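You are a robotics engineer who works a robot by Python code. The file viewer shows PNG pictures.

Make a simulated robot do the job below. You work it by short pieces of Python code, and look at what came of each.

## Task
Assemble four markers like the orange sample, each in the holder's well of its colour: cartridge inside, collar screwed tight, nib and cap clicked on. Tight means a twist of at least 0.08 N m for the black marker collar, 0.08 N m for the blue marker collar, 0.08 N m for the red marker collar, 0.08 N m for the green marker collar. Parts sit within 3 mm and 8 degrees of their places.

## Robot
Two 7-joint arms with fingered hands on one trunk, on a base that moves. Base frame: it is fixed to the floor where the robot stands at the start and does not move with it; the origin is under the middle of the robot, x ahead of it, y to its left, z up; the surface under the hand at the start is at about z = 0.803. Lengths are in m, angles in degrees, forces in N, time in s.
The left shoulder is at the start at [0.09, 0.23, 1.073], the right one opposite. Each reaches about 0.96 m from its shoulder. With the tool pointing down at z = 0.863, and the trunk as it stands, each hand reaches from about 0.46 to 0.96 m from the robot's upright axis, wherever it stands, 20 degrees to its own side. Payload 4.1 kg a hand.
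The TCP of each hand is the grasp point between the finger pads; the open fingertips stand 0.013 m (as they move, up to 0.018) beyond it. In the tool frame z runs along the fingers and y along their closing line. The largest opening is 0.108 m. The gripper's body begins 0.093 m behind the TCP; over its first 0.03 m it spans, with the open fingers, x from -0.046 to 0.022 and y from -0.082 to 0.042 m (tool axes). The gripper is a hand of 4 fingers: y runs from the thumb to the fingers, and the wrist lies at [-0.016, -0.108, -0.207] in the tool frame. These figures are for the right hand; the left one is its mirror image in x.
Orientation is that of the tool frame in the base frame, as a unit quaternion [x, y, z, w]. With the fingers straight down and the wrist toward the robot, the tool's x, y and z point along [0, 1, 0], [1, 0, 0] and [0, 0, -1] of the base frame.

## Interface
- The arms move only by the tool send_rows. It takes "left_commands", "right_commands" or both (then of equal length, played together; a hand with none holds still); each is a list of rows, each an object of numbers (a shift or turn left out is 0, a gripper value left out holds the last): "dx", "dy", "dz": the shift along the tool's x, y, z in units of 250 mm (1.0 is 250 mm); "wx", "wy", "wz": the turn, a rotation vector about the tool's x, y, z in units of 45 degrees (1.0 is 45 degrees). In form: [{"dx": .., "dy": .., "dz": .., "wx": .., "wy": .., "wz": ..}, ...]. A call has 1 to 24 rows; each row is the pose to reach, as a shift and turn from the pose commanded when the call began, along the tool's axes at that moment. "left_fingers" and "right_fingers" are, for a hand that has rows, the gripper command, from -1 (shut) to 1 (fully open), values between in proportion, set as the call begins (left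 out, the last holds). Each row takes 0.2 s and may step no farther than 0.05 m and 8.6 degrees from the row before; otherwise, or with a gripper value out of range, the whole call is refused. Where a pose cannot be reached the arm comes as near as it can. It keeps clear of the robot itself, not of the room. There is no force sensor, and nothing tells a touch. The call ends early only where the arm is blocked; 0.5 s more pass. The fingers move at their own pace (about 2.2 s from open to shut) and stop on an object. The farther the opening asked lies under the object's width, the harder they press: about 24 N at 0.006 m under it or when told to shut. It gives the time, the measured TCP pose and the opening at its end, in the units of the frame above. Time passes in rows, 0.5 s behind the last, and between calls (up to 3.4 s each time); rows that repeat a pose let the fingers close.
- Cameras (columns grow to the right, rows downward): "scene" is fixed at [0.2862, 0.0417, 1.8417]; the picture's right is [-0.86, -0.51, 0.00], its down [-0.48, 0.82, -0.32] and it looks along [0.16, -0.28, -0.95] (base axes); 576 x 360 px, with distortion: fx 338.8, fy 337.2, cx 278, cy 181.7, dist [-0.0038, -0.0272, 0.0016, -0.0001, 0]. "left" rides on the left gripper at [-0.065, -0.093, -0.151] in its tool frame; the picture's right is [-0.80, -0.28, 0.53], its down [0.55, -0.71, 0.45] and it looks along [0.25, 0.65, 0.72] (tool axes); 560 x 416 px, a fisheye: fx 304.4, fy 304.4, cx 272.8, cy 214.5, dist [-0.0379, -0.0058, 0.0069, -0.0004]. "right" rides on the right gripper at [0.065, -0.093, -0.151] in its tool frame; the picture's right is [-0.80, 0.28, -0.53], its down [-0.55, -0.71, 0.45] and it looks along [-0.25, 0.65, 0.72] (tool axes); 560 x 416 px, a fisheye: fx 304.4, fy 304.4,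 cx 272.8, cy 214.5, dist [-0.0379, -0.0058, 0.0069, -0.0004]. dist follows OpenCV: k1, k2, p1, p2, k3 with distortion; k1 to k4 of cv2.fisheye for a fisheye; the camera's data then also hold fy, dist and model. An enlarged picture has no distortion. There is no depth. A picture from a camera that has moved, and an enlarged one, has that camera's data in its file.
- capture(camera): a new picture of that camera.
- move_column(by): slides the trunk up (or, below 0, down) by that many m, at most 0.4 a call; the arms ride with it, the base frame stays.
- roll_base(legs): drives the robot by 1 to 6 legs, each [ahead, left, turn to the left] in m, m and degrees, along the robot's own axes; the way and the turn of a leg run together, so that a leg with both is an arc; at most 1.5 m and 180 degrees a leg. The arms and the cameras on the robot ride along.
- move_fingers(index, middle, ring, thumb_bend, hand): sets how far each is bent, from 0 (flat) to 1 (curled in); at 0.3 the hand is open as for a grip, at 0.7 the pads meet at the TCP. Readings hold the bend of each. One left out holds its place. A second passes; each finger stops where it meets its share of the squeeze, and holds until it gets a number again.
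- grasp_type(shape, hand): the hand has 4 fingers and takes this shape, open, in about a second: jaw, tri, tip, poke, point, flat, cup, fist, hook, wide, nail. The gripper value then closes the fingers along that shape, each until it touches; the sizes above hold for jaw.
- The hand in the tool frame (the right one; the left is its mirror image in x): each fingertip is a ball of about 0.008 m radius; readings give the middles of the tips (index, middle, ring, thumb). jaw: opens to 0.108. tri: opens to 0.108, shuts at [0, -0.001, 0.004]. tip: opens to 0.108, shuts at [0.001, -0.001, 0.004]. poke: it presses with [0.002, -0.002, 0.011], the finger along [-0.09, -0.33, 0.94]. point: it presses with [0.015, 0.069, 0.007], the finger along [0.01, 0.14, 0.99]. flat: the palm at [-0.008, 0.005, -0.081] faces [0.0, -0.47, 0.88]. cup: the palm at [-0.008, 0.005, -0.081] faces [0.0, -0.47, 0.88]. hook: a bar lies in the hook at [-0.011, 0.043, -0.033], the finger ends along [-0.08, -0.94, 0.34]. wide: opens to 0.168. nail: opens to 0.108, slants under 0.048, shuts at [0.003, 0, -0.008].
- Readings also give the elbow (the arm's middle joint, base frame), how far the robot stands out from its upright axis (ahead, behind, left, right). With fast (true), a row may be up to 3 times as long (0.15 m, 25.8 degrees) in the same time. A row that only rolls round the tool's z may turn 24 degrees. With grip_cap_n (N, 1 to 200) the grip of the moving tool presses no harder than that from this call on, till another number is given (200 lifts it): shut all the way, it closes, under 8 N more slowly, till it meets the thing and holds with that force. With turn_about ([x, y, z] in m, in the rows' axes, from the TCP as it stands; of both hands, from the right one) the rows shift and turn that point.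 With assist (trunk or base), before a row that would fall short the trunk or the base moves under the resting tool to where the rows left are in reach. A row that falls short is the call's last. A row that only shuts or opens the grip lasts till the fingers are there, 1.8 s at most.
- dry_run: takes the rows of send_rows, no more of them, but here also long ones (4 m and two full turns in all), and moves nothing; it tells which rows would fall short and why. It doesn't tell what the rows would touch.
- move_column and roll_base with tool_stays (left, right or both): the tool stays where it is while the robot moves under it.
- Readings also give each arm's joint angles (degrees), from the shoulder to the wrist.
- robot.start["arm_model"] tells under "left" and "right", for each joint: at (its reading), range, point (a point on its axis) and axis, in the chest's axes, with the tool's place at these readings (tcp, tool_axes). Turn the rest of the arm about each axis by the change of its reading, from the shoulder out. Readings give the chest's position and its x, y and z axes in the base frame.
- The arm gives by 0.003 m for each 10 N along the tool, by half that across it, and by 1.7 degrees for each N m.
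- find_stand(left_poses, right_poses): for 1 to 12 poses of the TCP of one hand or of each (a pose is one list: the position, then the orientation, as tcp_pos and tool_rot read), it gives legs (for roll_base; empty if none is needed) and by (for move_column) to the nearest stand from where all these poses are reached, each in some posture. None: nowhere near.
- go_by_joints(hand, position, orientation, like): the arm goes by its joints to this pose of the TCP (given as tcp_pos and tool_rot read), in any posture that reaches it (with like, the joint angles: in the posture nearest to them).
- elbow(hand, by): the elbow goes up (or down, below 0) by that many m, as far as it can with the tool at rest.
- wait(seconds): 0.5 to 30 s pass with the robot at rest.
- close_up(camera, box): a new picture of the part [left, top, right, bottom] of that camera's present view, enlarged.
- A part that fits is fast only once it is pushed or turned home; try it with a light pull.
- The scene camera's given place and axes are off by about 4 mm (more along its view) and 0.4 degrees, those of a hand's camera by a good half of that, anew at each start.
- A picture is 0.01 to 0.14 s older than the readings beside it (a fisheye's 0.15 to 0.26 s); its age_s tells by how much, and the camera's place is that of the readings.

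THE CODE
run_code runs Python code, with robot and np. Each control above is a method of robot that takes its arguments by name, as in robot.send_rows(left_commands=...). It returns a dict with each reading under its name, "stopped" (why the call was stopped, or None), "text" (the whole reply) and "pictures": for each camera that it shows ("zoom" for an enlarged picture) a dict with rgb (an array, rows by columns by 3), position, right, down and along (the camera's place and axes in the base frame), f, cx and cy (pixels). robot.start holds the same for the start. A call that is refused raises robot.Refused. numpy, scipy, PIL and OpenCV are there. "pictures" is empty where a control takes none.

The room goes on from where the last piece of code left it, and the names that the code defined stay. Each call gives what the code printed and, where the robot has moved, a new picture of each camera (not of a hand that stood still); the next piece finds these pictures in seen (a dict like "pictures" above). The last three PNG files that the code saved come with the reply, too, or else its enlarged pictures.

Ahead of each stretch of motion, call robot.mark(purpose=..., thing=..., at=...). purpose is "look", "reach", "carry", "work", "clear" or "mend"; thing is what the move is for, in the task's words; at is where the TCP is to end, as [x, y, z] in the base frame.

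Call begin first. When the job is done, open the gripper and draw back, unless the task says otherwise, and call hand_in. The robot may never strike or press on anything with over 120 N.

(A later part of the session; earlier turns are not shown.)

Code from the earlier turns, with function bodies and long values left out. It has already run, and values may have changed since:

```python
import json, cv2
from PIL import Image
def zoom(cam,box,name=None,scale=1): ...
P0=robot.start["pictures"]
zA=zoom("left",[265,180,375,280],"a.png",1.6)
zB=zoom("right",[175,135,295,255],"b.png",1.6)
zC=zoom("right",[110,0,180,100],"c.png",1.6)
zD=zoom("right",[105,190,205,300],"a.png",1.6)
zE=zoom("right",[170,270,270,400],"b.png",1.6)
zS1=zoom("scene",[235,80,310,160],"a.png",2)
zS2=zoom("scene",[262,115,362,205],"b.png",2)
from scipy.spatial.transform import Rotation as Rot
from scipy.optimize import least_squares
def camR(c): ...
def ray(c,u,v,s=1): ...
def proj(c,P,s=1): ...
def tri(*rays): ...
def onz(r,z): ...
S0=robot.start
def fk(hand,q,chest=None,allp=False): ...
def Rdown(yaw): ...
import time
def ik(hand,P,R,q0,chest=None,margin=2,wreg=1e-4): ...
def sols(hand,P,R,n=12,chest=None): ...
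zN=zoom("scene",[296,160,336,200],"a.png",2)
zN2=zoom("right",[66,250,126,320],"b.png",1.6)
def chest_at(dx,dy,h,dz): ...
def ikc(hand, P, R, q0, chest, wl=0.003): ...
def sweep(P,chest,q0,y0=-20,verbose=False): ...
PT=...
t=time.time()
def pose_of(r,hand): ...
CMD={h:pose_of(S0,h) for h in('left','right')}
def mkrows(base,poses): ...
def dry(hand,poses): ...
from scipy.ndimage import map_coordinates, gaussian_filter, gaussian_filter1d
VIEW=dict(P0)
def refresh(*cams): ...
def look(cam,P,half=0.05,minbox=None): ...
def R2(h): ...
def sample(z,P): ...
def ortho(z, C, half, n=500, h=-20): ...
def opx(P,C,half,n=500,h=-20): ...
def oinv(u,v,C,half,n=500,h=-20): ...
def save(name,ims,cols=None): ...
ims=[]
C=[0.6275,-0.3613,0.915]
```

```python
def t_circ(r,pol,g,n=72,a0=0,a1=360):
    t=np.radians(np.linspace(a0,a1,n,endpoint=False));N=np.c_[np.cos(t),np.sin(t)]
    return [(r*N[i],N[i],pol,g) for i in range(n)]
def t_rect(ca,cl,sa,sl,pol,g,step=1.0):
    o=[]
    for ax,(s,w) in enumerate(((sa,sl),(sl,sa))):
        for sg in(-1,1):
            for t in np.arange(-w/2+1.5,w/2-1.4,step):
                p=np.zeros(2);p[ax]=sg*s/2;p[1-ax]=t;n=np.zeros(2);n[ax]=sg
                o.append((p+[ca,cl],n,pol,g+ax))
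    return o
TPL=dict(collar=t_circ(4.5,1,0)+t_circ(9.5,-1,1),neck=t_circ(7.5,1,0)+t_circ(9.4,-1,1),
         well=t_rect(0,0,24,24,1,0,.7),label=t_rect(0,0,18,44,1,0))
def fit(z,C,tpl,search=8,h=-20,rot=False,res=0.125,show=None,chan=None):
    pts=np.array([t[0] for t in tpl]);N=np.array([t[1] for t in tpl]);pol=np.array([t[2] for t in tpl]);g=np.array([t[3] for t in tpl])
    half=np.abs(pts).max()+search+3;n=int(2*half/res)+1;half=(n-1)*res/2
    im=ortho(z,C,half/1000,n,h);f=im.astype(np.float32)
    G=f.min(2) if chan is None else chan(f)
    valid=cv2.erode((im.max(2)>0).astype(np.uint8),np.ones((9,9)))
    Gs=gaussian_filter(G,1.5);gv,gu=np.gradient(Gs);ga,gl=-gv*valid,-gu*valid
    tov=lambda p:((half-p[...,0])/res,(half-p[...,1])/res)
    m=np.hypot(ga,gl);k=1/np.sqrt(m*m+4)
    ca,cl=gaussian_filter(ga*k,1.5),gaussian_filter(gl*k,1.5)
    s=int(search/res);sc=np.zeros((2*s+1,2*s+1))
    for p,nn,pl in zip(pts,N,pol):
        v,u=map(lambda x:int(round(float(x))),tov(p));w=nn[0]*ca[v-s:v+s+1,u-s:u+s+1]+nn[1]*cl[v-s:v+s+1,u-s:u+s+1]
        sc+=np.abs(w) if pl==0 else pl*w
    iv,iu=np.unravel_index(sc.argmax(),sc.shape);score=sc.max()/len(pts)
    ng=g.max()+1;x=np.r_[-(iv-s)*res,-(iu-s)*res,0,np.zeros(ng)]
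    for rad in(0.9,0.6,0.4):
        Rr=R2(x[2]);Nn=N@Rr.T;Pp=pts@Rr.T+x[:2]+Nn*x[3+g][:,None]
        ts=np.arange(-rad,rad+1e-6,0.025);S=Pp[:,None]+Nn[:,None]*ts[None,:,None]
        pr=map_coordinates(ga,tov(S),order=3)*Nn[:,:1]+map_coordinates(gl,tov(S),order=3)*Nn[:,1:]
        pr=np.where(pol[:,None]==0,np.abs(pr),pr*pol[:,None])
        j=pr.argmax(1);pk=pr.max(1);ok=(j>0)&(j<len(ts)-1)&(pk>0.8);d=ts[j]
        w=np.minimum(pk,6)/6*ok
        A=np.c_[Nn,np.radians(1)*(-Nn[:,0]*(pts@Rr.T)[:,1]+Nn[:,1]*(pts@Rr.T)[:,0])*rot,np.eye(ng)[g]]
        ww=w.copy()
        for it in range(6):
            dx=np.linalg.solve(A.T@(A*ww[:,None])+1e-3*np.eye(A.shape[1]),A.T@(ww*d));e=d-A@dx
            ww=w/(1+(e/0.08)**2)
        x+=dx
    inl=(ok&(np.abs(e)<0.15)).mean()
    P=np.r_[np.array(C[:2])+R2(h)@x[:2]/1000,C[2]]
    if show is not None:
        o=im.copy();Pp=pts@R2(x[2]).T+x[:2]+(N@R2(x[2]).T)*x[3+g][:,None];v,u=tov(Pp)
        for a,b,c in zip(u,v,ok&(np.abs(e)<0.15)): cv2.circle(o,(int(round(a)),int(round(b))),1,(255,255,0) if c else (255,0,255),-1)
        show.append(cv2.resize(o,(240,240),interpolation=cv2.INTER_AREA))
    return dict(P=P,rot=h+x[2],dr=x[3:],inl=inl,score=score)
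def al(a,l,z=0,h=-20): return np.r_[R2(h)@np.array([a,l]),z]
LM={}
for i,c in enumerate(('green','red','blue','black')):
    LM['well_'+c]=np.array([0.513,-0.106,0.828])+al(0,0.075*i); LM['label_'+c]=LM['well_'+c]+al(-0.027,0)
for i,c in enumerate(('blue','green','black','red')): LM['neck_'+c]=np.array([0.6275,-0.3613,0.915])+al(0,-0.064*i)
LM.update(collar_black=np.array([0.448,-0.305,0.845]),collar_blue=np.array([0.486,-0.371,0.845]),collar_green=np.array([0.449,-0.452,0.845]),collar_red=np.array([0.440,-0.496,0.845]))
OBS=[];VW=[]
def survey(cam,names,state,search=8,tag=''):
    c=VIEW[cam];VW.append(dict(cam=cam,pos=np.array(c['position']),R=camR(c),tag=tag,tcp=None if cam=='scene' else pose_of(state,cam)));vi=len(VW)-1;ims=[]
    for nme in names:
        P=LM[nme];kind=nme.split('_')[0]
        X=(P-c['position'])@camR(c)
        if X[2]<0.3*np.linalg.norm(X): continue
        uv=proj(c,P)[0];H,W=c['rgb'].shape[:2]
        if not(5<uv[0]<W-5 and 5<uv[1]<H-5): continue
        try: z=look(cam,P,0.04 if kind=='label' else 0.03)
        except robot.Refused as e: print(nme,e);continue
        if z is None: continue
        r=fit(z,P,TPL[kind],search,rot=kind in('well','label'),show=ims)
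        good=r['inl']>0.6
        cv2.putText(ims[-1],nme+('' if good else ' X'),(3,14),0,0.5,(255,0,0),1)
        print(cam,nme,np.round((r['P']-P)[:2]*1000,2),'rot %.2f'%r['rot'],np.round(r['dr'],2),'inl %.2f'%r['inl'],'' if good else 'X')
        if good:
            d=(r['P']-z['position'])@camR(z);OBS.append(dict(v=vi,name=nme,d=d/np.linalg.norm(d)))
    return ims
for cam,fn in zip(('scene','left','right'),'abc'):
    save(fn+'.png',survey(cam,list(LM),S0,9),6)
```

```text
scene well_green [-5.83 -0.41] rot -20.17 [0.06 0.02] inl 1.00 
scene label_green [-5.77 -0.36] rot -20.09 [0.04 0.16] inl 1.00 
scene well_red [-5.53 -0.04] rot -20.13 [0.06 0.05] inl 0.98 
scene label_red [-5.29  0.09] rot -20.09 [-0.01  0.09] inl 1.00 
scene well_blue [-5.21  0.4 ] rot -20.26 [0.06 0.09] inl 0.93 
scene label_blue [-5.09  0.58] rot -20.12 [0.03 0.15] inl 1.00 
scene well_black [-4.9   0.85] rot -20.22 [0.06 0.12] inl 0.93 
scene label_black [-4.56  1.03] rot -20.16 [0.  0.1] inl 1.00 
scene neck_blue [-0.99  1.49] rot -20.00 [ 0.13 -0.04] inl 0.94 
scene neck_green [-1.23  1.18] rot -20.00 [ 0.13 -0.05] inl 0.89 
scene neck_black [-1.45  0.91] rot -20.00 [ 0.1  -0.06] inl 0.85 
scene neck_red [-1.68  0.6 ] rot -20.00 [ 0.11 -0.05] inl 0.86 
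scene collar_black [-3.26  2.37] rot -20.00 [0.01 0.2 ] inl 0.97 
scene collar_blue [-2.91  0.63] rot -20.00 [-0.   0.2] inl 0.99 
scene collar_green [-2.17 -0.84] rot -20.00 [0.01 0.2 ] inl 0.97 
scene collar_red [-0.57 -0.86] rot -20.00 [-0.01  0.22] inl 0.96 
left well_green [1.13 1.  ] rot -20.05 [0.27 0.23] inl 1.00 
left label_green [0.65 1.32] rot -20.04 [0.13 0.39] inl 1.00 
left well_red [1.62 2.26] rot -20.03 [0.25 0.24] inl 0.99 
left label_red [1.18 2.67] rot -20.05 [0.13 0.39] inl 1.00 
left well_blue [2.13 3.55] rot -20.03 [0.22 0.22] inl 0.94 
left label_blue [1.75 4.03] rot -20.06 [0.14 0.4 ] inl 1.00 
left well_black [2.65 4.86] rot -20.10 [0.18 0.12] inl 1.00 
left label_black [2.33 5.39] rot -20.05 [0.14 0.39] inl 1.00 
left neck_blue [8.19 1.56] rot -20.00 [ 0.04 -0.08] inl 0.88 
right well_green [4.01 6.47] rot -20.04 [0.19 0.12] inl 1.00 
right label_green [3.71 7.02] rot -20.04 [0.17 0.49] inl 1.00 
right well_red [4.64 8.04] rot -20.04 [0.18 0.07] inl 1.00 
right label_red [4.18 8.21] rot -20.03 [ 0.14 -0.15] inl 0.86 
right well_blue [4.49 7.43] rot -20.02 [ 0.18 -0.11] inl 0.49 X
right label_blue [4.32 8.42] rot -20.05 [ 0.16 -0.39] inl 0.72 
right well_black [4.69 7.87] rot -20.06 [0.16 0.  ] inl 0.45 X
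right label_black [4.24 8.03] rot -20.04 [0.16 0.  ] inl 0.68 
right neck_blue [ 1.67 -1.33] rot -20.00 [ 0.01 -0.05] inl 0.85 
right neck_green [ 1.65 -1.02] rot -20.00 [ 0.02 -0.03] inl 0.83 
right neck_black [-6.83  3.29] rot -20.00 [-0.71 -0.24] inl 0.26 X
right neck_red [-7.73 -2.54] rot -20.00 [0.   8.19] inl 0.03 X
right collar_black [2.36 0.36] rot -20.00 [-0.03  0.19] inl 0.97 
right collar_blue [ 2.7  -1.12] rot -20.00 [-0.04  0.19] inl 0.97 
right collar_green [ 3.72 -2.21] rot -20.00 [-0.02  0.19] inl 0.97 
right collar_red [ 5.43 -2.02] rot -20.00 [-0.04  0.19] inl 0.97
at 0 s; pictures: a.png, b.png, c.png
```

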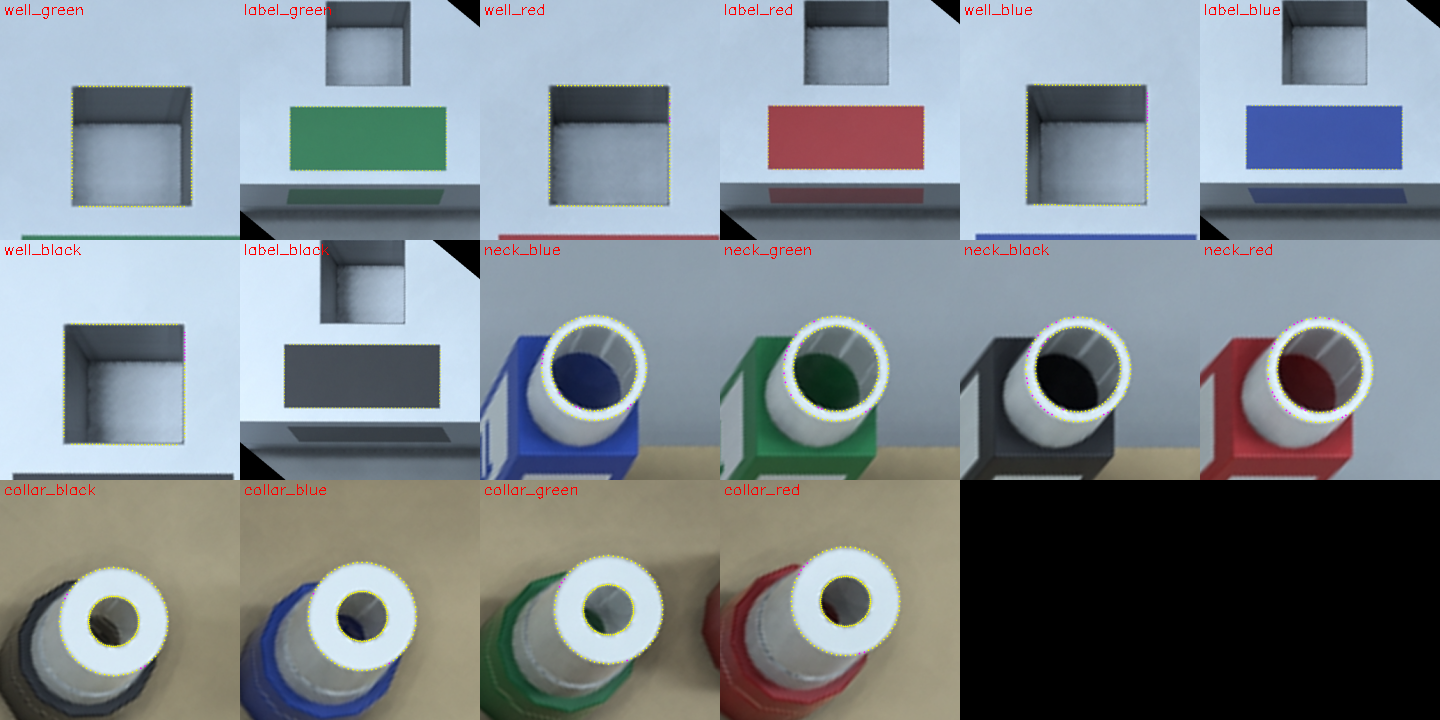

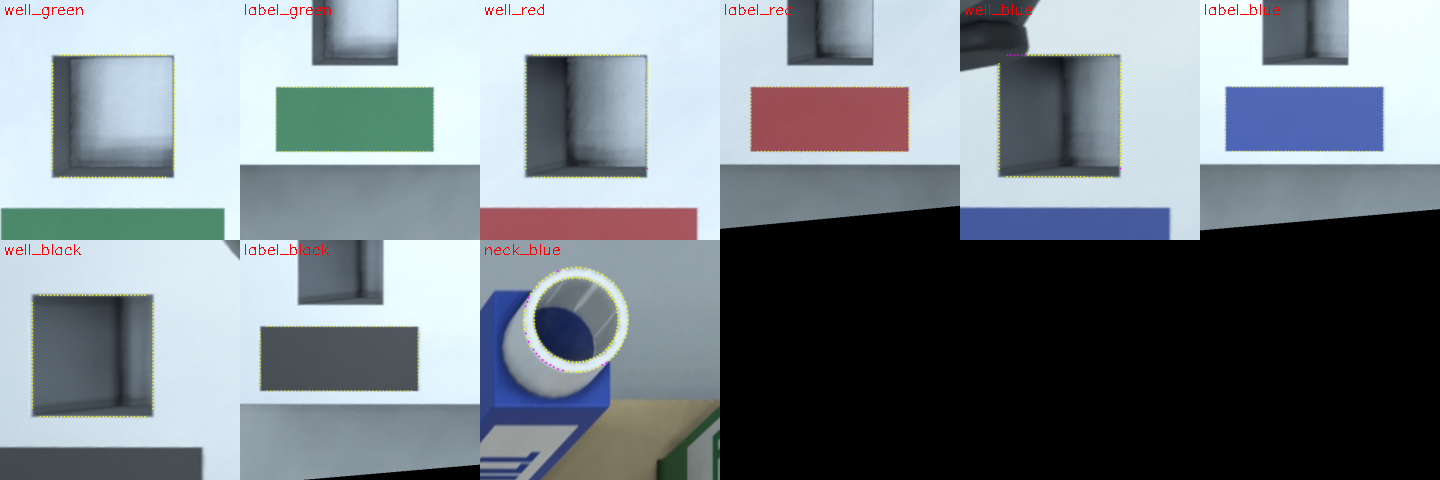

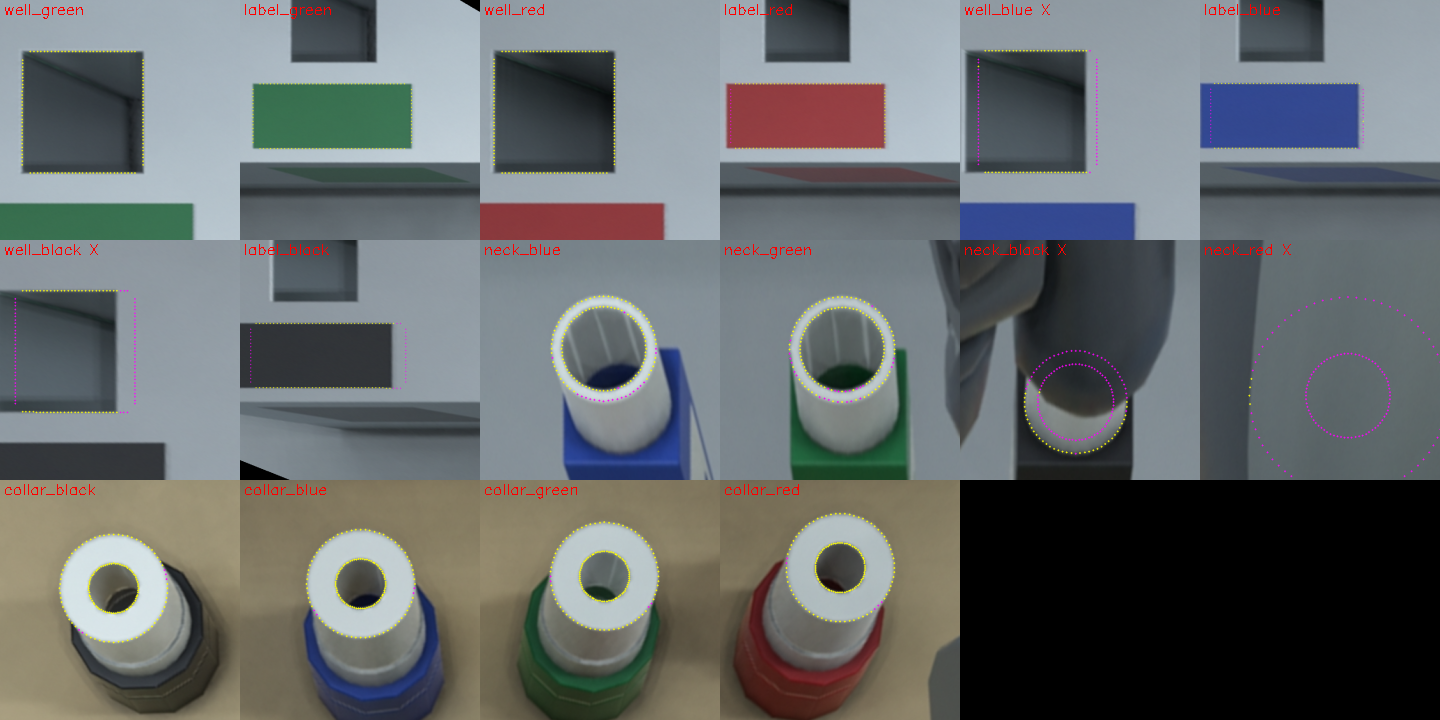

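```python
OBS=[o for o in OBS if not(o['v']==2 and o['name'] in('label_red','label_blue','label_black'))]
CAL={c:np.zeros(6) for c in('scene','left','right')}   # shift (mm) and turn (deg) in camera axes
SIG=dict(scene=[4,4,7,.4,.4,.4],left=[2.3]*3+[.23]*3,right=[2.3]*3+[.23]*3)
VS=[.3,.3,.3,.05,.05,.05]
def apply(pos,R,x): return pos+R@x[:3]/1000,R@Rot.from_rotvec(np.radians(x[3:])).as_matrix()
def BA(verbose=True):
    names=sorted({o['name'] for o in OBS});cams=list(CAL);zg=sorted({n.split('_')[0] for n in names})
    x0=np.r_[np.concatenate([CAL[c] for c in cams]),np.zeros(6*len(VW)),np.concatenate([LM[n][:2]*1000 for n in names]),[np.mean([LM[n][2] for n in names if n.split('_')[0]==k])*1000 for k in zg]]
    i1=18+6*len(VW);i2=i1+2*len(names)
    ov=np.array([o['v'] for o in OBS]);on=np.array([names.index(o['name']) for o in OBS]);D=np.array([o['d'] for o in OBS]);zi=np.array([zg.index(n.split('_')[0]) for n in names])
    E1=np.cross(D,[0,1,0.]);E1/=np.linalg.norm(E1,axis=1)[:,None];E2=np.cross(D,E1)
    def un(x):
        Pn=np.c_[x[i1:i2].reshape(-1,2),x[i2:][zi]]/1000;ps=[];Rs=[]
        for i,v in enumerate(VW):
            k=cams.index(v['cam']);p,R=apply(v['pos'],v['R'],x[6*k:6*k+6]+(x[18+6*i:24+6*i] if v['cam']!='scene' else 0));ps.append(p);Rs.append(R)
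        return Pn,np.array(ps),np.array(Rs)
    def res(x):
        Pn,ps,Rs=un(x);X=np.einsum('ni,nij->nj',Pn[on]-ps[ov],Rs[ov])*1000
        return np.c_[(X*E1).sum(1),(X*E2).sum(1)]
    def f(x):
        e=res(x).ravel()/0.1;e=np.sign(e)*np.sqrt(2*4*(np.sqrt(1+e*e/4)-1))
        ex=[(x[i2+zg.index('label')]-x[i2+zg.index('well')]-0.2)/0.2]
        return np.r_[e,x[:18]/np.concatenate([SIG[c] for c in cams]),x[18:i1]/np.tile(VS,len(VW)),(x[i1:]-x0[i1:])/100,ex]
    s=least_squares(f,x0,x_scale='jac');x=s.x;sd=np.sqrt(np.diag(np.linalg.inv(s.jac.T@s.jac)))
    Pn,_,_=un(x)
    for i,n in enumerate(names): LM[n]=Pn[i]
    for k,c in enumerate(cams): CAL[c]=x[6*k:6*k+6]
    for i,v in enumerate(VW): v['x']=x[18+6*i:24+6*i]
    if verbose:
        for k,c in enumerate(cams): print(c,np.round(CAL[c],2),'+-',np.round(sd[6*k:6*k+6],2))
        e=res(x)
        for i,v in enumerate(VW):
            if (ov==i).any(): print(' view',i,v['cam'],v['tag'],(ov==i).sum(),'rms %.2f'%np.sqrt((e[ov==i]**2).mean()),np.round(v['x'],2))
        for i,n in enumerate(names):
            if not n.startswith('label'): print('  ',n,LM[n],'al',np.round(LM[n][:2]@R2(-20)*1000,1),'+-',np.round(sd[i1+2*i:i1+2*i+2],2),'%.2f'%sd[i2+zi[i]])
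def corr(z,cam=None,extra=0):
    cam=cam or z['cam'];p,R=apply(np.array(z['position']),camR(z),CAL[cam]+extra)
    o=dict(z);o.update(position=p,right=R[:,0],down=R[:,1],along=R[:,2],cam=cam);return o
BA()
def survey(cam,names,state,search=4,tag='',thr=0.75,quiet=False):
    c=VIEW[cam];VW.append(dict(cam=cam,pos=np.array(c['position']),R=camR(c),tag=tag,tcp=None if cam=='scene' else pose_of(state,cam)));vi=len(VW)-1;ims=[]
    for nme in names:
        P=LM[nme];kind=nme.split('_')[0]
        X=(P-c['position'])@camR(c)
        if X[2]<0.45*np.linalg.norm(X): continue
        uv=proj(c,P)[0];H,W=c['rgb'].shape[:2]
        if not(5<uv[0]<W-5 and 5<uv[1]<H-5): continue
        try: z=look(cam,P,0.038 if kind=='label' else 0.027)
        except robot.Refused as e: print(nme,e);continue
        if z is None: continue
        z=corr(z)
        r=fit(z,P,TPL[kind],search,rot=kind in('well','label'),show=ims)
        good=r['inl']>thr and np.abs(r['dr']).max()<0.6
        cv2.putText(ims[-1],nme+('' if good else ' X'),(3,14),0,0.5,(255,0,0),1)
        if not quiet: print(cam,nme,np.round((r['P']-P)[:2]@R2(-20)*1000,2),'rot %.2f'%r['rot'],np.round(r['dr'],2),'inl %.2f'%r['inl'],'' if good else 'X')
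        if good:
            d=(r['P']-z['position'])@camR(z);OBS.append(dict(v=vi,name=nme,d=d/np.linalg.norm(d)))
    return ims
n0=len(OBS);survey('right',['label_red','well_blue','label_blue','well_black','label_black'],S0);VW.pop()
for o in OBS[n0:]: o['v']=2
BA()
```

```text
scene [-0.9   0.48 -0.22  0.24 -0.28  0.03] +- [2.42 2.94 5.19 0.17 0.14 0.15]
left [-0.16  0.52 -0.85 -0.02  0.03  0.04] +- [1.74 1.71 1.74 0.17 0.12 0.14]
right [ 0.34 -0.01  0.86 -0.    0.03  0.  ] +- [1.79 1.98 1.65 0.16 0.16 0.13]
 view 0 scene  16 rms 0.03 [-0. -0.  0.  0. -0. -0.]
 view 1 left  9 rms 0.03 [-0.    0.01 -0.01 -0.    0.    0.  ]
 view 2 right  9 rms 0.01 [ 0.01 -0.    0.01 -0.    0.    0.  ]
   collar_black [ 0.4529 -0.3049  0.8404] al [ 529.9 -131.6] +- [1.92 1.82] 3.68
   collar_blue [ 0.4917 -0.3731  0.8404] al [ 589.6 -182.4] +- [2.05 2.1 ] 3.68
   collar_green [ 0.4553 -0.4561  0.8404] al [ 583.8 -272.9] +- [2.01 2.53] 3.68
   collar_red [ 0.4479 -0.5004  0.8404] al [ 592.  -317.1] +- [2.04 2.8 ] 3.68
   neck_black [ 0.5922 -0.4858  0.9084] al [ 722.6 -253.9] +- [2.44 2.73] 3.28
   neck_blue [ 0.6368 -0.3637  0.9084] al [ 722.8 -124. ] +- [2.6  2.11] 3.28
   neck_green [ 0.6145 -0.4248  0.9084] al [ 722.7 -189. ] +- [2.51 2.38] 3.28
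   neck_red [ 0.5699 -0.5468  0.9084] al [ 722.6 -318.9] +- [2.39 3.11] 3.28
   well_black [0.5901 0.1059 0.8361] al [518.3 301.3] +- [2.56 3.13] 3.73
   well_blue [0.5643 0.0354 0.8361] al [518.2 226.2] +- [2.38 2.67] 3.73
   well_green [ 0.5129 -0.1056  0.8361] al [518.1  76.2] +- [2.1  1.95] 3.73
   well_red [ 0.5386 -0.0351  0.8361] al [518.1 151.2] +- [2.23 2.27] 3.73
right label_red [-0.09  0.05] rot -20.04 [-0.06 -0.06] inl 1.00 
right well_blue [-0.04  0.13] rot -20.07 [-0.1  -0.23] inl 1.00 
right label_blue [-0.07  0.05] rot -20.05 [-0.05 -0.05] inl 1.00 
right well_black [-0.06  0.17] rot -20.00 [-0.12 -0.27] inl 1.00 
right label_black [-0.19  0.14] rot -20.04 [-0.06 -0.07] inl 1.00 
scene [-0.89  0.29 -0.54  0.23 -0.29  0.02] +- [2.39 2.88 5.15 0.17 0.13 0.15]
left [-0.1   0.51 -0.84 -0.02  0.02  0.03] +- [1.73 1.7  1.74 0.17 0.12 0.14]
right [ 0.27 -0.06  0.87 -0.01  0.04 -0.  ] +- [1.75 1.98 1.64 0.15 0.14 0.12]
 view 0 scene  16 rms 0.03 [ 0.  0. -0. -0. -0. -0.]
 view 1 left  9 rms 0.03 [-0.    0.01 -0.01 -0.    0.    0.  ]
 view 2 right  14 rms 0.02 [ 0.   -0.    0.01 -0.    0.   -0.  ]
   collar_black [ 0.453  -0.3049  0.8402] al [ 530.  -131.6] +- [1.91 1.79] 3.66
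   collar_blue [ 0.4918 -0.3732  0.8402] al [ 589.8 -182.5] +- [2.05 2.06] 3.66
   collar_green [ 0.4554 -0.4562  0.8402] al [ 583.9 -273. ] +- [2.01 2.48] 3.66
   collar_red [ 0.448  -0.5006  0.8402] al [ 592.1 -317.2] +- [2.03 2.75] 3.66
   neck_black [ 0.5924 -0.4859  0.9083] al [ 722.8 -254. ] +- [2.43 2.68] 3.26
   neck_blue [ 0.637  -0.3638  0.9083] al [ 723. -124.] +- [2.59 2.09] 3.26
   neck_green [ 0.6147 -0.4249  0.9083] al [ 722.9 -189. ] +- [2.5  2.35] 3.26
   neck_red [ 0.5701 -0.5469  0.9083] al [ 722.8 -319. ] +- [2.37 3.07] 3.26
   well_black [0.5902 0.106  0.8358] al [518.4 301.5] +- [2.55 3.12] 3.67
   well_blue [0.5645 0.0355 0.8358] al [518.3 226.4] +- [2.38 2.67] 3.67
   well_green [ 0.513  -0.1056  0.8358] al [518.2  76.3] +- [2.1  1.94] 3.67
   well_red [ 0.5387 -0.0351  0.8358] al [518.2 151.3] +- [2.22 2.26] 3.67
at 0 s; pictures: 075_zoom.png, 076_zoom.png, 077_zoom.png
```

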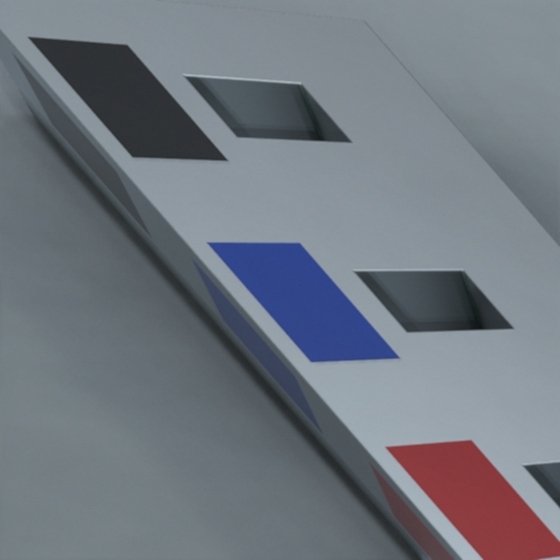

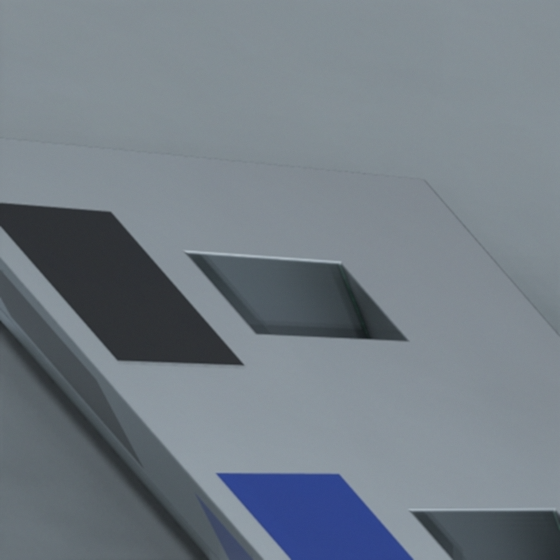

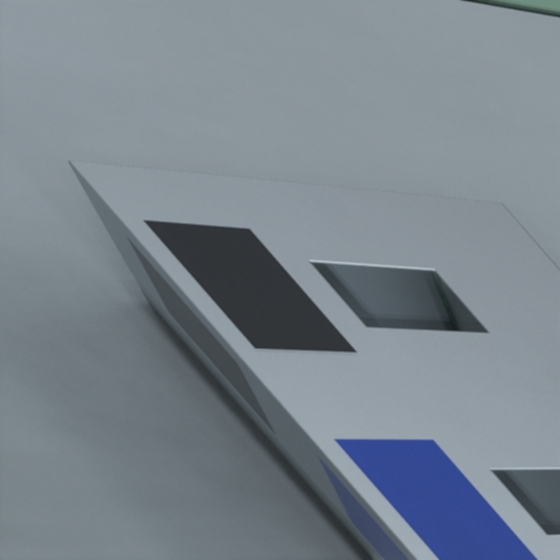

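```python
def partR(p): return Rot.from_rotvec(np.r_[R2(-20)@np.radians([-p.get('tl',0),p.get('ta',0)]),0]).as_matrix()@Rot.from_euler('z',p.get('yaw',-20),degrees=True).as_matrix()
def partP(p): return al(p['a']/1000,p['l']/1000,p['z']/1000)
def mkp(P,**k):
    q=np.array(P[:2])@R2(-20)*1000; d=dict(a=q[0],l=q[1],z=P[2]*1000,ta=0.,tl=0.,yaw=-20.);d.update(k);return d
# curve helpers in the part's own frame (mm); c is the camera in that frame
def rim(c,r,z,side='all',n=40,span=80):
    az=np.arctan2(c[1],c[0])
    t={'all':np.linspace(0,2*np.pi,2*n,endpoint=False),'front':az+np.radians(np.linspace(-span,span,n)),'back':az+np.pi+np.radians(np.linspace(-span,span,n))}[side]
    return np.c_[r*np.cos(t),r*np.sin(t),np.full(len(t),z)],np.c_[-np.sin(t),np.cos(t),0*t]
def sil(c,r,z0,z1,n=25,sides=(-1,1)):
    az=np.arctan2(c[1],c[0]);b=np.arccos(r/np.hypot(c[0],c[1]));zs=np.linspace(z0,z1,n)
    P=np.concatenate([np.c_[np.full(n,r*np.cos(az+s*b)),np.full(n,r*np.sin(az+s*b)),zs] for s in sides])
    return P,np.tile([0,0,1.],(len(P),1))
def seg(A,B,n=20,m=0.08):
    A=np.array(A,float);B=np.array(B,float);t=np.linspace(m,1-m,n)[:,None]
    return A+(B-A)*t,np.tile((B-A)/np.linalg.norm(B-A),(n,1))
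def curves(model,p,z):
    R=partR(p);P=partP(p);c=R.T@(z['position']-P)*1000
    cs=model(p,c,z);X=np.concatenate([k[0] for k in cs]);T=np.concatenate([k[1] for k in cs])
    return X/1000@R.T+P,T@R.T
def fit3(model,p,free,zs,rads=(2.5,1.2,0.6,0.4),prior=None,show=None,thr=2.0,size=360,verbose=True):
    p=dict(p);p0=dict(p);prior=prior or {}
    ims=[np.stack([gaussian_filter(z['rgb'][...,k].astype(np.float32),1.0) for k in range(3)],-1) for z in zs]
    for rad in rads:
        data=[]
        for z,im in zip(zs,ims):
            X,T=curves(model,p,z);uv=proj(z,X);t=proj(z,X+T*1e-4)-uv;t/=np.linalg.norm(t,axis=1)[:,None];n=np.c_[-t[:,1],t[:,0]]
            ppm=z['f']/(((partP(p)-z['position'])@z['along'])*1000)
            ts=np.arange(-rad*ppm-1,rad*ppm+1.01,0.25);S=uv[:,None]+n[:,None]*ts[None,:,None]
            pr=0
            for o in(-1.5,0,1.5):
                S2=S+o*t[:,None]
                pr=pr+np.stack([map_coordinates(im[...,k],[S2[...,1],S2[...,0]],order=1,mode='nearest') for k in range(3)],-1)/3
            g=np.linalg.norm(gaussian_filter1d(pr,2.5,axis=1,order=1,mode='nearest'),axis=-1)*4
            pk=(g[:,1:-1]>=g[:,:-2])&(g[:,1:-1]>=g[:,2:])
            sc=np.where(pk,np.minimum(g[:,1:-1],25)*np.exp(-0.5*(ts[1:-1]/(rad*ppm*0.8+1))**2),0);j=sc.argmax(1)+1;i=np.arange(len(j))
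            H,W=im.shape[:2]
            ok=(sc.max(1)>0)&(g[i,j]>thr)&(uv[:,0]>3)&(uv[:,0]<W-4)&(uv[:,1]>3)&(uv[:,1]<H-4)
            data.append((uv+n*ts[j][:,None],n,ok*np.minimum(g[i,j],8)/8,ppm))
        def res(x):
            q=dict(p);q.update(zip(free,x))
            return [((proj(z,curves(model,q,z)[0])-d[0])*d[1]).sum(1)/d[3] for z,d in zip(zs,data)]
        s0=max(0.1,rad/5)
        def f(x):
            e=np.concatenate(res(x))/s0;w=np.concatenate([d[2] for d in data])
            return np.r_[np.sqrt(w)*np.sign(e)*np.sqrt(np.log1p(e*e))*0.4,[(v-p0[k])/prior.get(k,30) for k,v in zip(free,x)]]
        x0=np.array([p[k] for k in free])
        s=least_squares(lambda d:f(x0+d),np.zeros(len(free)),diff_step=None,x_scale=1.0,max_nfev=25,jac=lambda d:np.array([(f(x0+d+1e-3*e)-f(x0+d-1e-3*e))/2e-3 for e in np.eye(len(free))]).T)
        p.update(zip(free,x0+s.x))
    es=res(x0+s.x);sd=np.sqrt(np.diag(np.linalg.inv(s.jac.T@s.jac)))
    inl=[(d[2]>0)&(np.abs(e)<0.2) for d,e in zip(data,es)]
    if verbose: print(' '.join('%s=%.2f(%.2f)'%(k,p[k],v) for k,v in zip(free,sd)),'inl',[round(float(i.mean()),2) for i in inl])
    if show is not None:
        for z,i in zip(zs,inl): show.append(overlay(z,curves(model,p,z)[0],i,size))
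    p['inl']=[float(i.mean()) for i in inl]
    return p
def overlay(z,X,good=None,size=360,pad=0.25,upright=True):
    # upright crop round the points X
    C=X.mean(0);d=C-z['position'];D=np.linalg.norm(d);d/=D
    e1=np.cross(d,[0,0,1.]);e1/=np.linalg.norm(e1);e2=np.cross(d,e1)
    Y=X-z['position'];q=np.c_[Y@e1,Y@e2]/(Y@d)[:,None];c=(q.max(0)+q.min(0))/2;h=(q.max(0)-q.min(0)).max()/2*(1+pad)
    s=np.linspace(-h,h,size);V,U=np.meshgrid(s,s,indexing='ij')
    o=np.nan_to_num(sample(z,z['position']+D*(d+(U+c[0])[...,None]*e1+(V+c[1])[...,None]*e2))).clip(0,255).astype(np.uint8).copy()
    for k,(u,v) in enumerate((q-c+h)/(2*h)*(size-1)):
        cv2.circle(o,(int(round(u*16)),int(round(v*16))),10,(255,255,0) if good is None or good[k] else (255,0,255),-1,cv2.LINE_AA,4)
    return o
def lk(cam,P,half): 
    z=look(cam,P,half); return corr(z)
# cartridge: origin at the upper edge of the white band
def m_cart(p,c,z): return [sil(c,p['r'],-p['band']-8,p['top']-3,40),rim(c,p['r'],0,'front',20),rim(c,p['r'],-p['band'],'front',20),rim(c,p['r']-1,p['top']-.3,'back',20)]
ims=[];CART={}
for i,col in enumerate(('red','black','green')):
    P=tri(*[ray(corr(a,cm),u,v,s) for a,cm,u,v,s in {'red':[(zS1,'scene',478,479,2),(zB,'right',288,246,1.6)],'black':[(zS1,'scene',624,372,2),(zB,'right',516,508,1.6)],'green':[(zS1,'scene',767,268,2),(zB,'right',739,772,1.6)]}[col]])[0]
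    print(col,P,P[:2]@R2(-20))
    zs=[lk(c,P-[0,0,.035],0.05) for c in('scene','right')]
    CART[col]=fit3(m_cart,mkp(P-[0,0,.037],r=6.5,band=23,top=37),['a','l','z','r','band','top'],zs,rads=(3,2,1,.5,.4),show=ims,size=420)
save('a.png',ims,3)
```

```text
red [ 0.5762 -0.3418  0.9131] [ 0.6584 -0.1241]
a=657.90(0.05) l=-123.96(0.03) z=874.69(0.14) r=6.99(0.03) band=28.37(0.16) top=39.81(0.24) inl [0.79, 0.82]
black [ 0.5541 -0.403   0.9131] [ 0.6585 -0.1892]
a=657.89(0.06) l=-188.98(0.03) z=874.60(0.14) r=6.94(0.03) band=28.39(0.16) top=40.50(0.22) inl [0.83, 0.86]
green [ 0.5317 -0.4644  0.9122] [ 0.6585 -0.2545]
a=658.04(0.07) l=-253.98(0.04) z=874.34(0.16) r=6.96(0.03) band=28.34(0.17) top=40.34(0.21) inl [0.89, 0.88]
at 0 s; pictures: a.png
```

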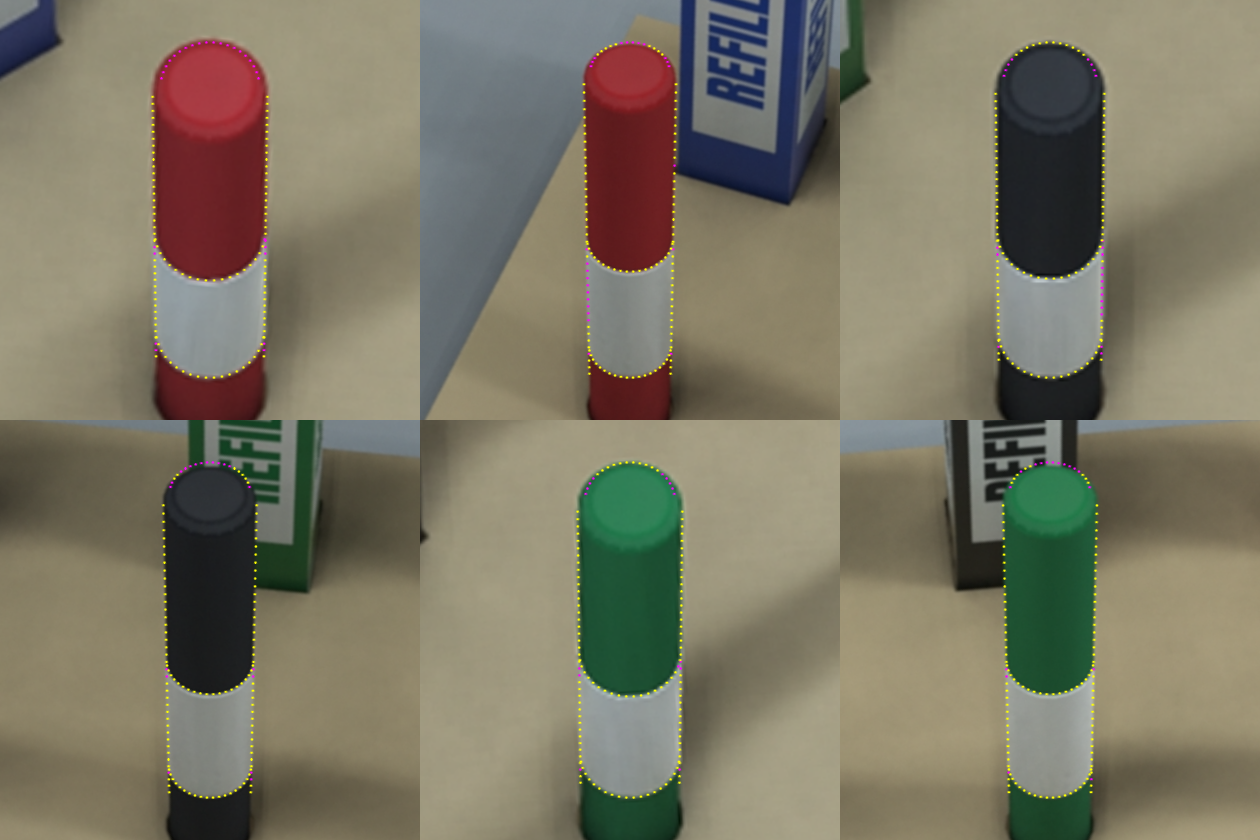

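```python
# cap: origin at its lower rim
def m_cap(p,c,z): return [sil(c,p['r'],2,p['H']-3,30),rim(c,p['r'],0,'front',30),rim(c,p['r']-.7,p['H']-.7,'back',30,70)]
ims=[];CAP={}
for col,obs in dict(black=[(zS2,'scene',284,349,2),(zD,'right',527,150,1.6)],green=[(zS2,'scene',533,321,2),(zD,'right',594,676,1.6)],red=[(zS2,'scene',632,238,2),(zE,'right',371,243,1.6)],blue=[(zS2,'scene',778,179,2),(zE,'right',495,515,1.6)]).items():
    P=tri(*[ray(corr(a,cm),u,v,s) for a,cm,u,v,s in obs])[0];print(col,P)
    zs=[lk(c,P-[0,0,.02],0.04) for c in('scene','right')]
    CAP[col]=fit3(m_cap,mkp([P[0],P[1],0.808],r=13,H=P[2]*1000-808),['a','l','z','r','H'],zs,rads=(3,2,1,.5,.4),show=ims)
save('a.png',ims,4)
# collar: origin at the centre of its top
def m_col(p,c,z): return [rim(c,4.5,0,'all',20),rim(c,9.7,0,'all',25),rim(c,p['R'],-p['H'],'front',30),sil(c,p['R'],-p['H']+1,-p['h']-1,8),rim(c,p['R'],-p['h'],'front',30)]
ims=[];COL={}
for col in('black','blue','green','red'):
    P=LM['collar_'+col];zs=[lk(c,P-[0,0,.012],0.035) for c in('scene','right')]
    COL[col]=fit3(m_col,mkp(P,R=12.5,H=32,h=17),['R','H','h'],zs,rads=(2,1,.5,.4),show=ims)
save('b.png',ims,4)
# barrel: origin at the centre of the neck's top; x ahead, y left
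def m_bar(p,c,z):
    w=p['w']/2;o=[rim(c,7.6,0,'all',15),rim(c,9.35,0,'all',15)]
    cs=[(w,w),(-w,w),(-w,-w),(w,-w)];vis=[c[1]>w,c[0]<-w,c[1]<-w,c[0]>w]
    for i in range(4):
        A,B=cs[i],cs[(i+1)%4]
        if vis[i]:
            o.append(seg([*A,-p['n']],[*B,-p['n']],12));o.append(seg([*A,-p['H']],[*B,-p['H']],12))
        if vis[i] or vis[i-1]: o.append(seg([*A,-p['n']],[*A,-p['H']],30,.04))
    return o
ims=[];BAR={}
for col,cams in dict(blue=('scene','right','left'),green=('scene','right'),black=('scene',),red=('scene',)).items():
    P=LM['neck_'+col];zs=[lk(c,P-[0,0,.035],0.05) for c in cams]
    BAR[col]=fit3(m_bar,mkp(P,w=22,n=11,H=77),['w','n','H','ta','tl'],zs,rads=(3,2,1,.5,.4),show=ims)
save('c.png',ims,4)
```

```text
black [ 0.5112 -0.3125  0.8509]
a=587.12(0.06) l=-118.83(0.03) z=806.31(0.18) r=13.60(0.03) H=44.87(0.22) inl [0.62, 0.82]
green [ 0.4311 -0.3735  0.8513]
a=532.49(0.06) l=-203.69(0.05) z=806.39(0.26) r=13.72(0.03) H=44.66(0.31) inl [0.88, 0.65]
red [ 0.4147 -0.4272  0.8489]
a=534.96(0.07) l=-259.24(0.05) z=806.30(0.24) r=13.69(0.03) H=44.35(0.25) inl [0.84, 0.78]
blue [ 0.3751 -0.4792  0.8517]
a=516.33(0.08) l=-321.90(0.10) z=806.39(0.31) r=13.66(0.03) H=44.69(0.23) inl [0.8, 0.84]
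R=12.81(0.07) H=33.36(0.31) h=16.72(0.31) inl [0.82, 0.87]
R=12.74(0.06) H=33.69(0.24) h=17.95(0.24) inl [0.87, 0.92]
R=12.80(0.07) H=33.49(0.23) h=17.77(0.27) inl [0.81, 0.87]
R=12.81(0.06) H=33.48(0.22) h=17.88(0.26) inl [0.83, 0.84]
w=21.76(0.04) n=10.40(0.08) H=82.42(0.19) ta=-0.37(0.06) tl=0.02(0.03) inl [0.92, 0.78, 0.77]
w=21.71(0.05) n=10.38(0.10) H=82.22(0.30) ta=-0.31(0.09) tl=-0.03(0.05) inl [0.85, 0.69]
w=21.63(0.06) n=17.85(0.33) H=83.78(1.82) ta=-0.79(0.57) tl=0.47(0.48) inl [0.81]
w=21.65(0.06) n=10.50(0.19) H=83.45(1.47) ta=-0.71(0.47) tl=0.54(0.46) inl [0.86]
at 0 s; pictures: a.png, b.png, c.png
```

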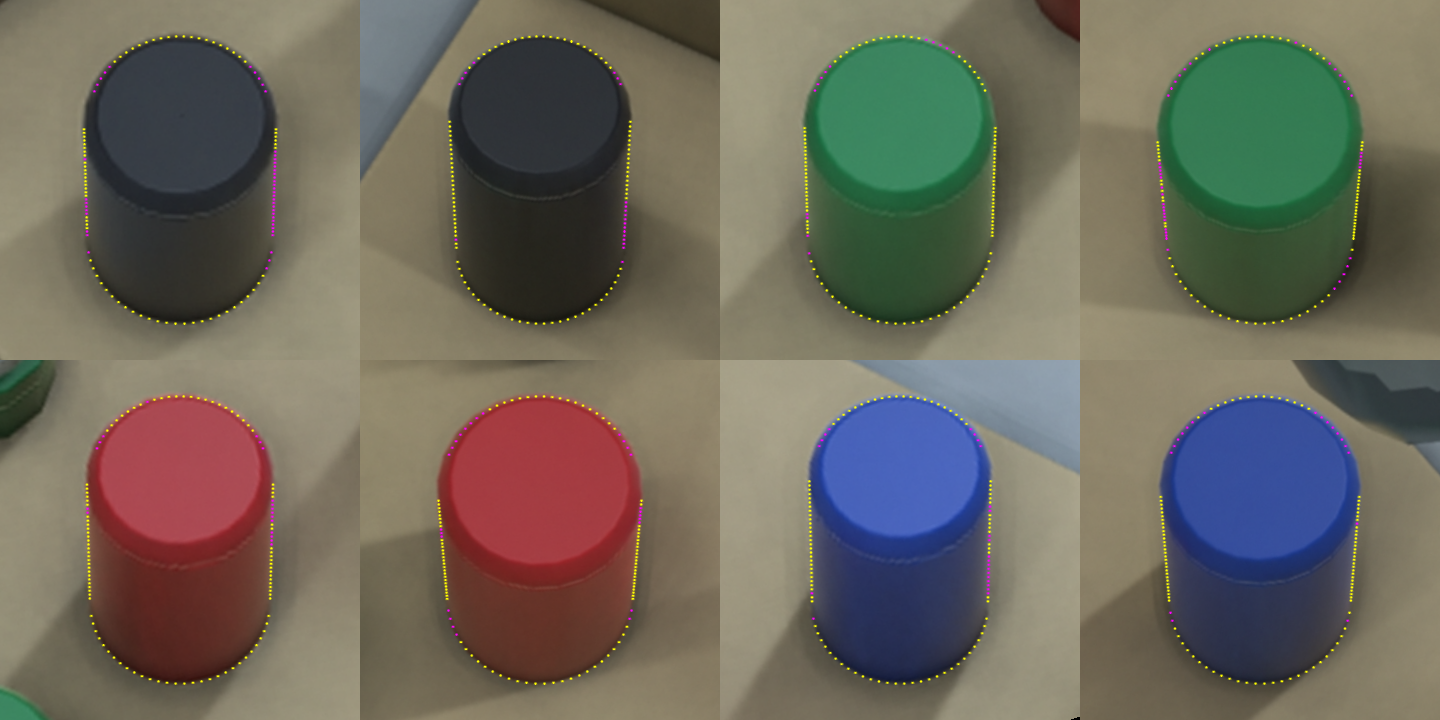

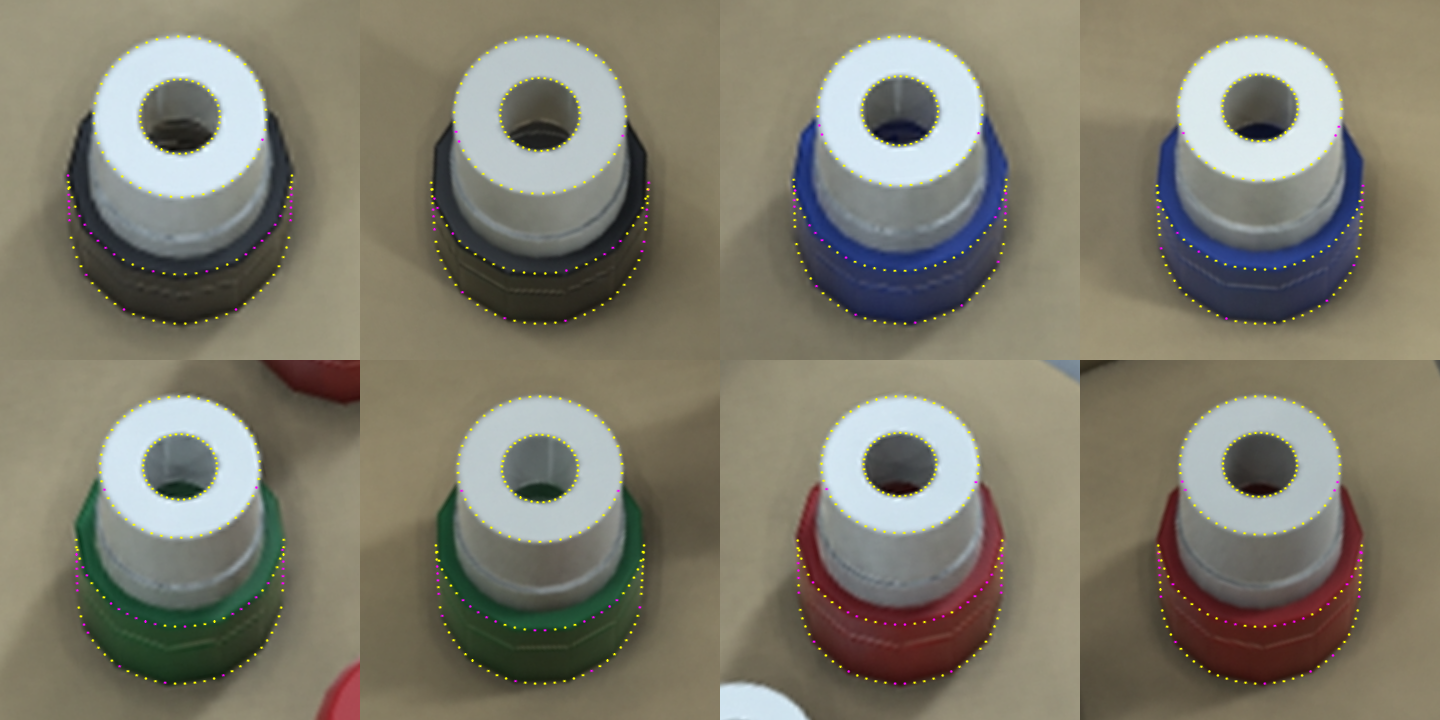

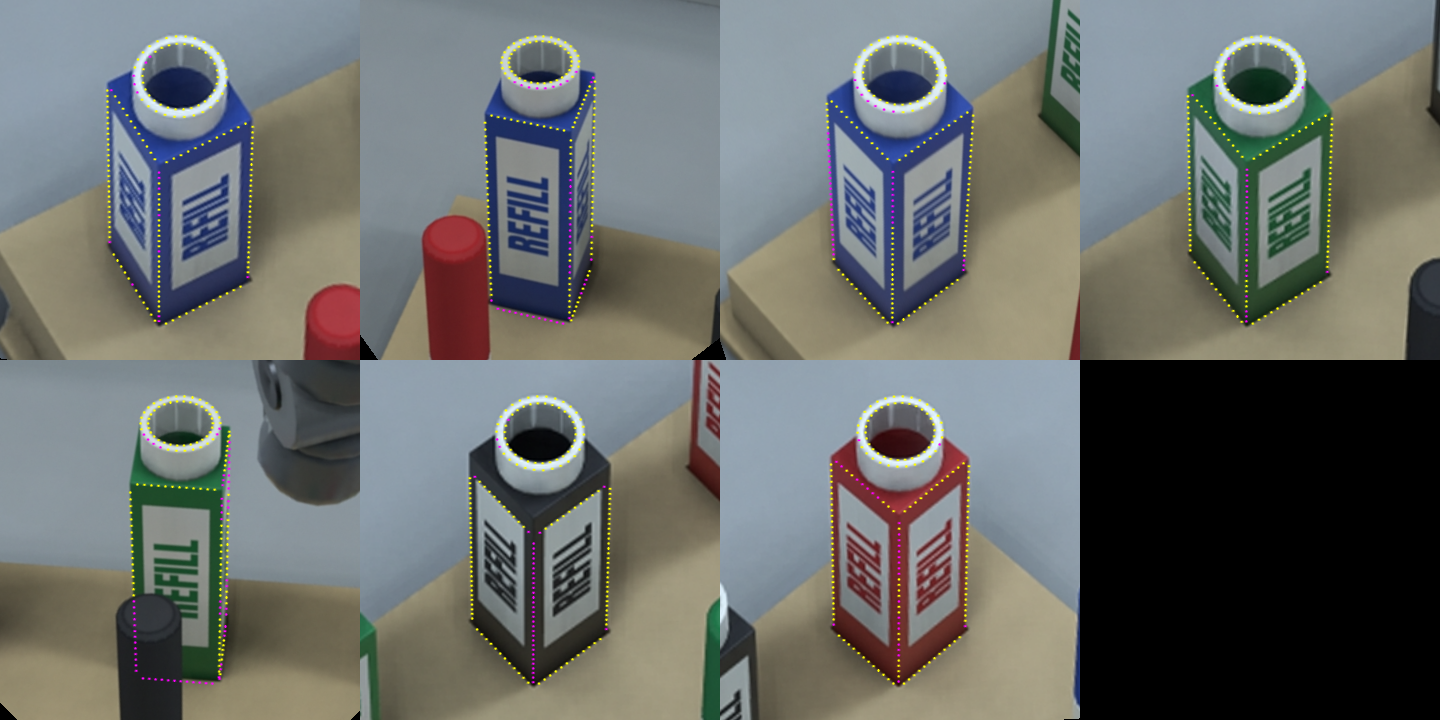

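```python
def m_nib(p,c,z): return [rim(c,p['r'],0,'front',30,85),sil(c,p['r'],0.5,8,10)]
ims=[];NIB={}
pb=tri(ray(corr(zS2,'scene'),743,404,2),ray(corr(zE,'right'),44,511,1.6))[0];print(pb,pb[:2]@R2(-20))
print('bar top',tri(ray(corr(zS2,'scene'),880,243,2),ray(corr(zE,'right'),397,781,1.6))[0], tri(ray(corr(zN,'scene'),131,597,2),ray(corr(zN2,'right'),68,158,1.6))[0])
for col,l in dict(black=-124,green=-189,blue=-254,red=-319).items():
    P=al((pb[:2]@R2(-20))[0],l/1000,0.8165);zs=[lk(c,P+[0,0,.006],0.03) for c in('scene','right')]
    NIB[col]=fit3(m_nib,mkp(P,r=6),['a','l','z','r'],zs,rads=(2,1,.5,.4),show=ims)
save('a.png',ims,4)
# the sample, seen on an upright plane through its axis
def side(z,C,hw,z0,z1,ppm=6,grid=True,cam=None):
    d=(np.array(C[:2])-z['position'][:2]);d/=np.linalg.norm(d);e=np.array([d[1],-d[0],0])
    us=np.arange(-hw,hw,1/ppm)/1000;vs=np.arange(z1,z0,-1/ppm)/1000;V,U=np.meshgrid(vs,us,indexing='ij')
    o=np.nan_to_num(sample(z,np.r_[C[:2],0]+U[...,None]*e+V[...,None]*np.array([0,0,1.]))).clip(0,255).astype(np.uint8).copy()
    if grid:
        for h in range(int(np.ceil(z0/5)*5),int(z1),5):
            v=int(round((z1-h)*ppm));cv2.line(o,(0,v),(8,v),(255,255,0),1);cv2.putText(o,str(h),(10,v+4),0,0.35,(255,255,0),1)
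    return o
Ps=tri(ray(corr(zA,'left'),160,232,1.6),ray(corr(zC,'right'),545,163,1.6))[0];print(Ps)
zs=[lk(c,Ps-[0,0,.10],0.065) for c in('left','right')]
ims=[]
SB=fit3(lambda p,c,z:m_bar(p,c,z)[2:],mkp(Ps-[0,0,.05],w=21.7,n=10.4,H=102),['a','l','z','H','yaw'],zs,rads=(3,2,1,.5,.4),show=ims,size=500)
zs=[lk(c,Ps-[0,0,.03],0.045) for c in('left','right')]
SC=fit3(m_cap,mkp(np.r_[partP(SB)[:2],Ps[2]-.0447],r=13.65,H=44.7),['a','l','z'],zs,rads=(3,2,1,.5,.4),show=ims,size=500)
save('b.png',ims,2)
save('c.png',[side(z,partP(SB),25,905,1000,8) for z in zs])
```

```text
[ 0.3434 -0.395   0.8268] [ 0.4578 -0.2537]
bar top [ 0.3275 -0.4938  0.8146] [ 0.3973 -0.2415  0.8259]
a=457.94(0.04) l=-123.82(0.04) z=818.57(0.22) r=5.94(0.03) inl [1.0, 1.0]
a=457.87(0.04) l=-188.86(0.04) z=818.45(0.25) r=5.93(0.04) inl [1.0, 1.0]
a=457.77(0.06) l=-253.75(0.06) z=818.87(0.28) r=5.94(0.04) inl [1.0, 1.0]
a=457.70(0.09) l=-318.69(0.15) z=818.86(0.42) r=5.94(0.04) inl [1.0, 1.0]
[ 0.7661 -0.0793  0.9842]
a=747.39(0.13) l=187.44(0.12) z=933.56(0.18) H=102.23(0.20) yaw=-13.91(0.23) inl [0.42, 0.38]
a=747.47(0.09) l=187.74(0.09) z=940.28(0.10) inl [0.94, 0.72]
at 0 s; pictures: a.png, b.png, c.png
```

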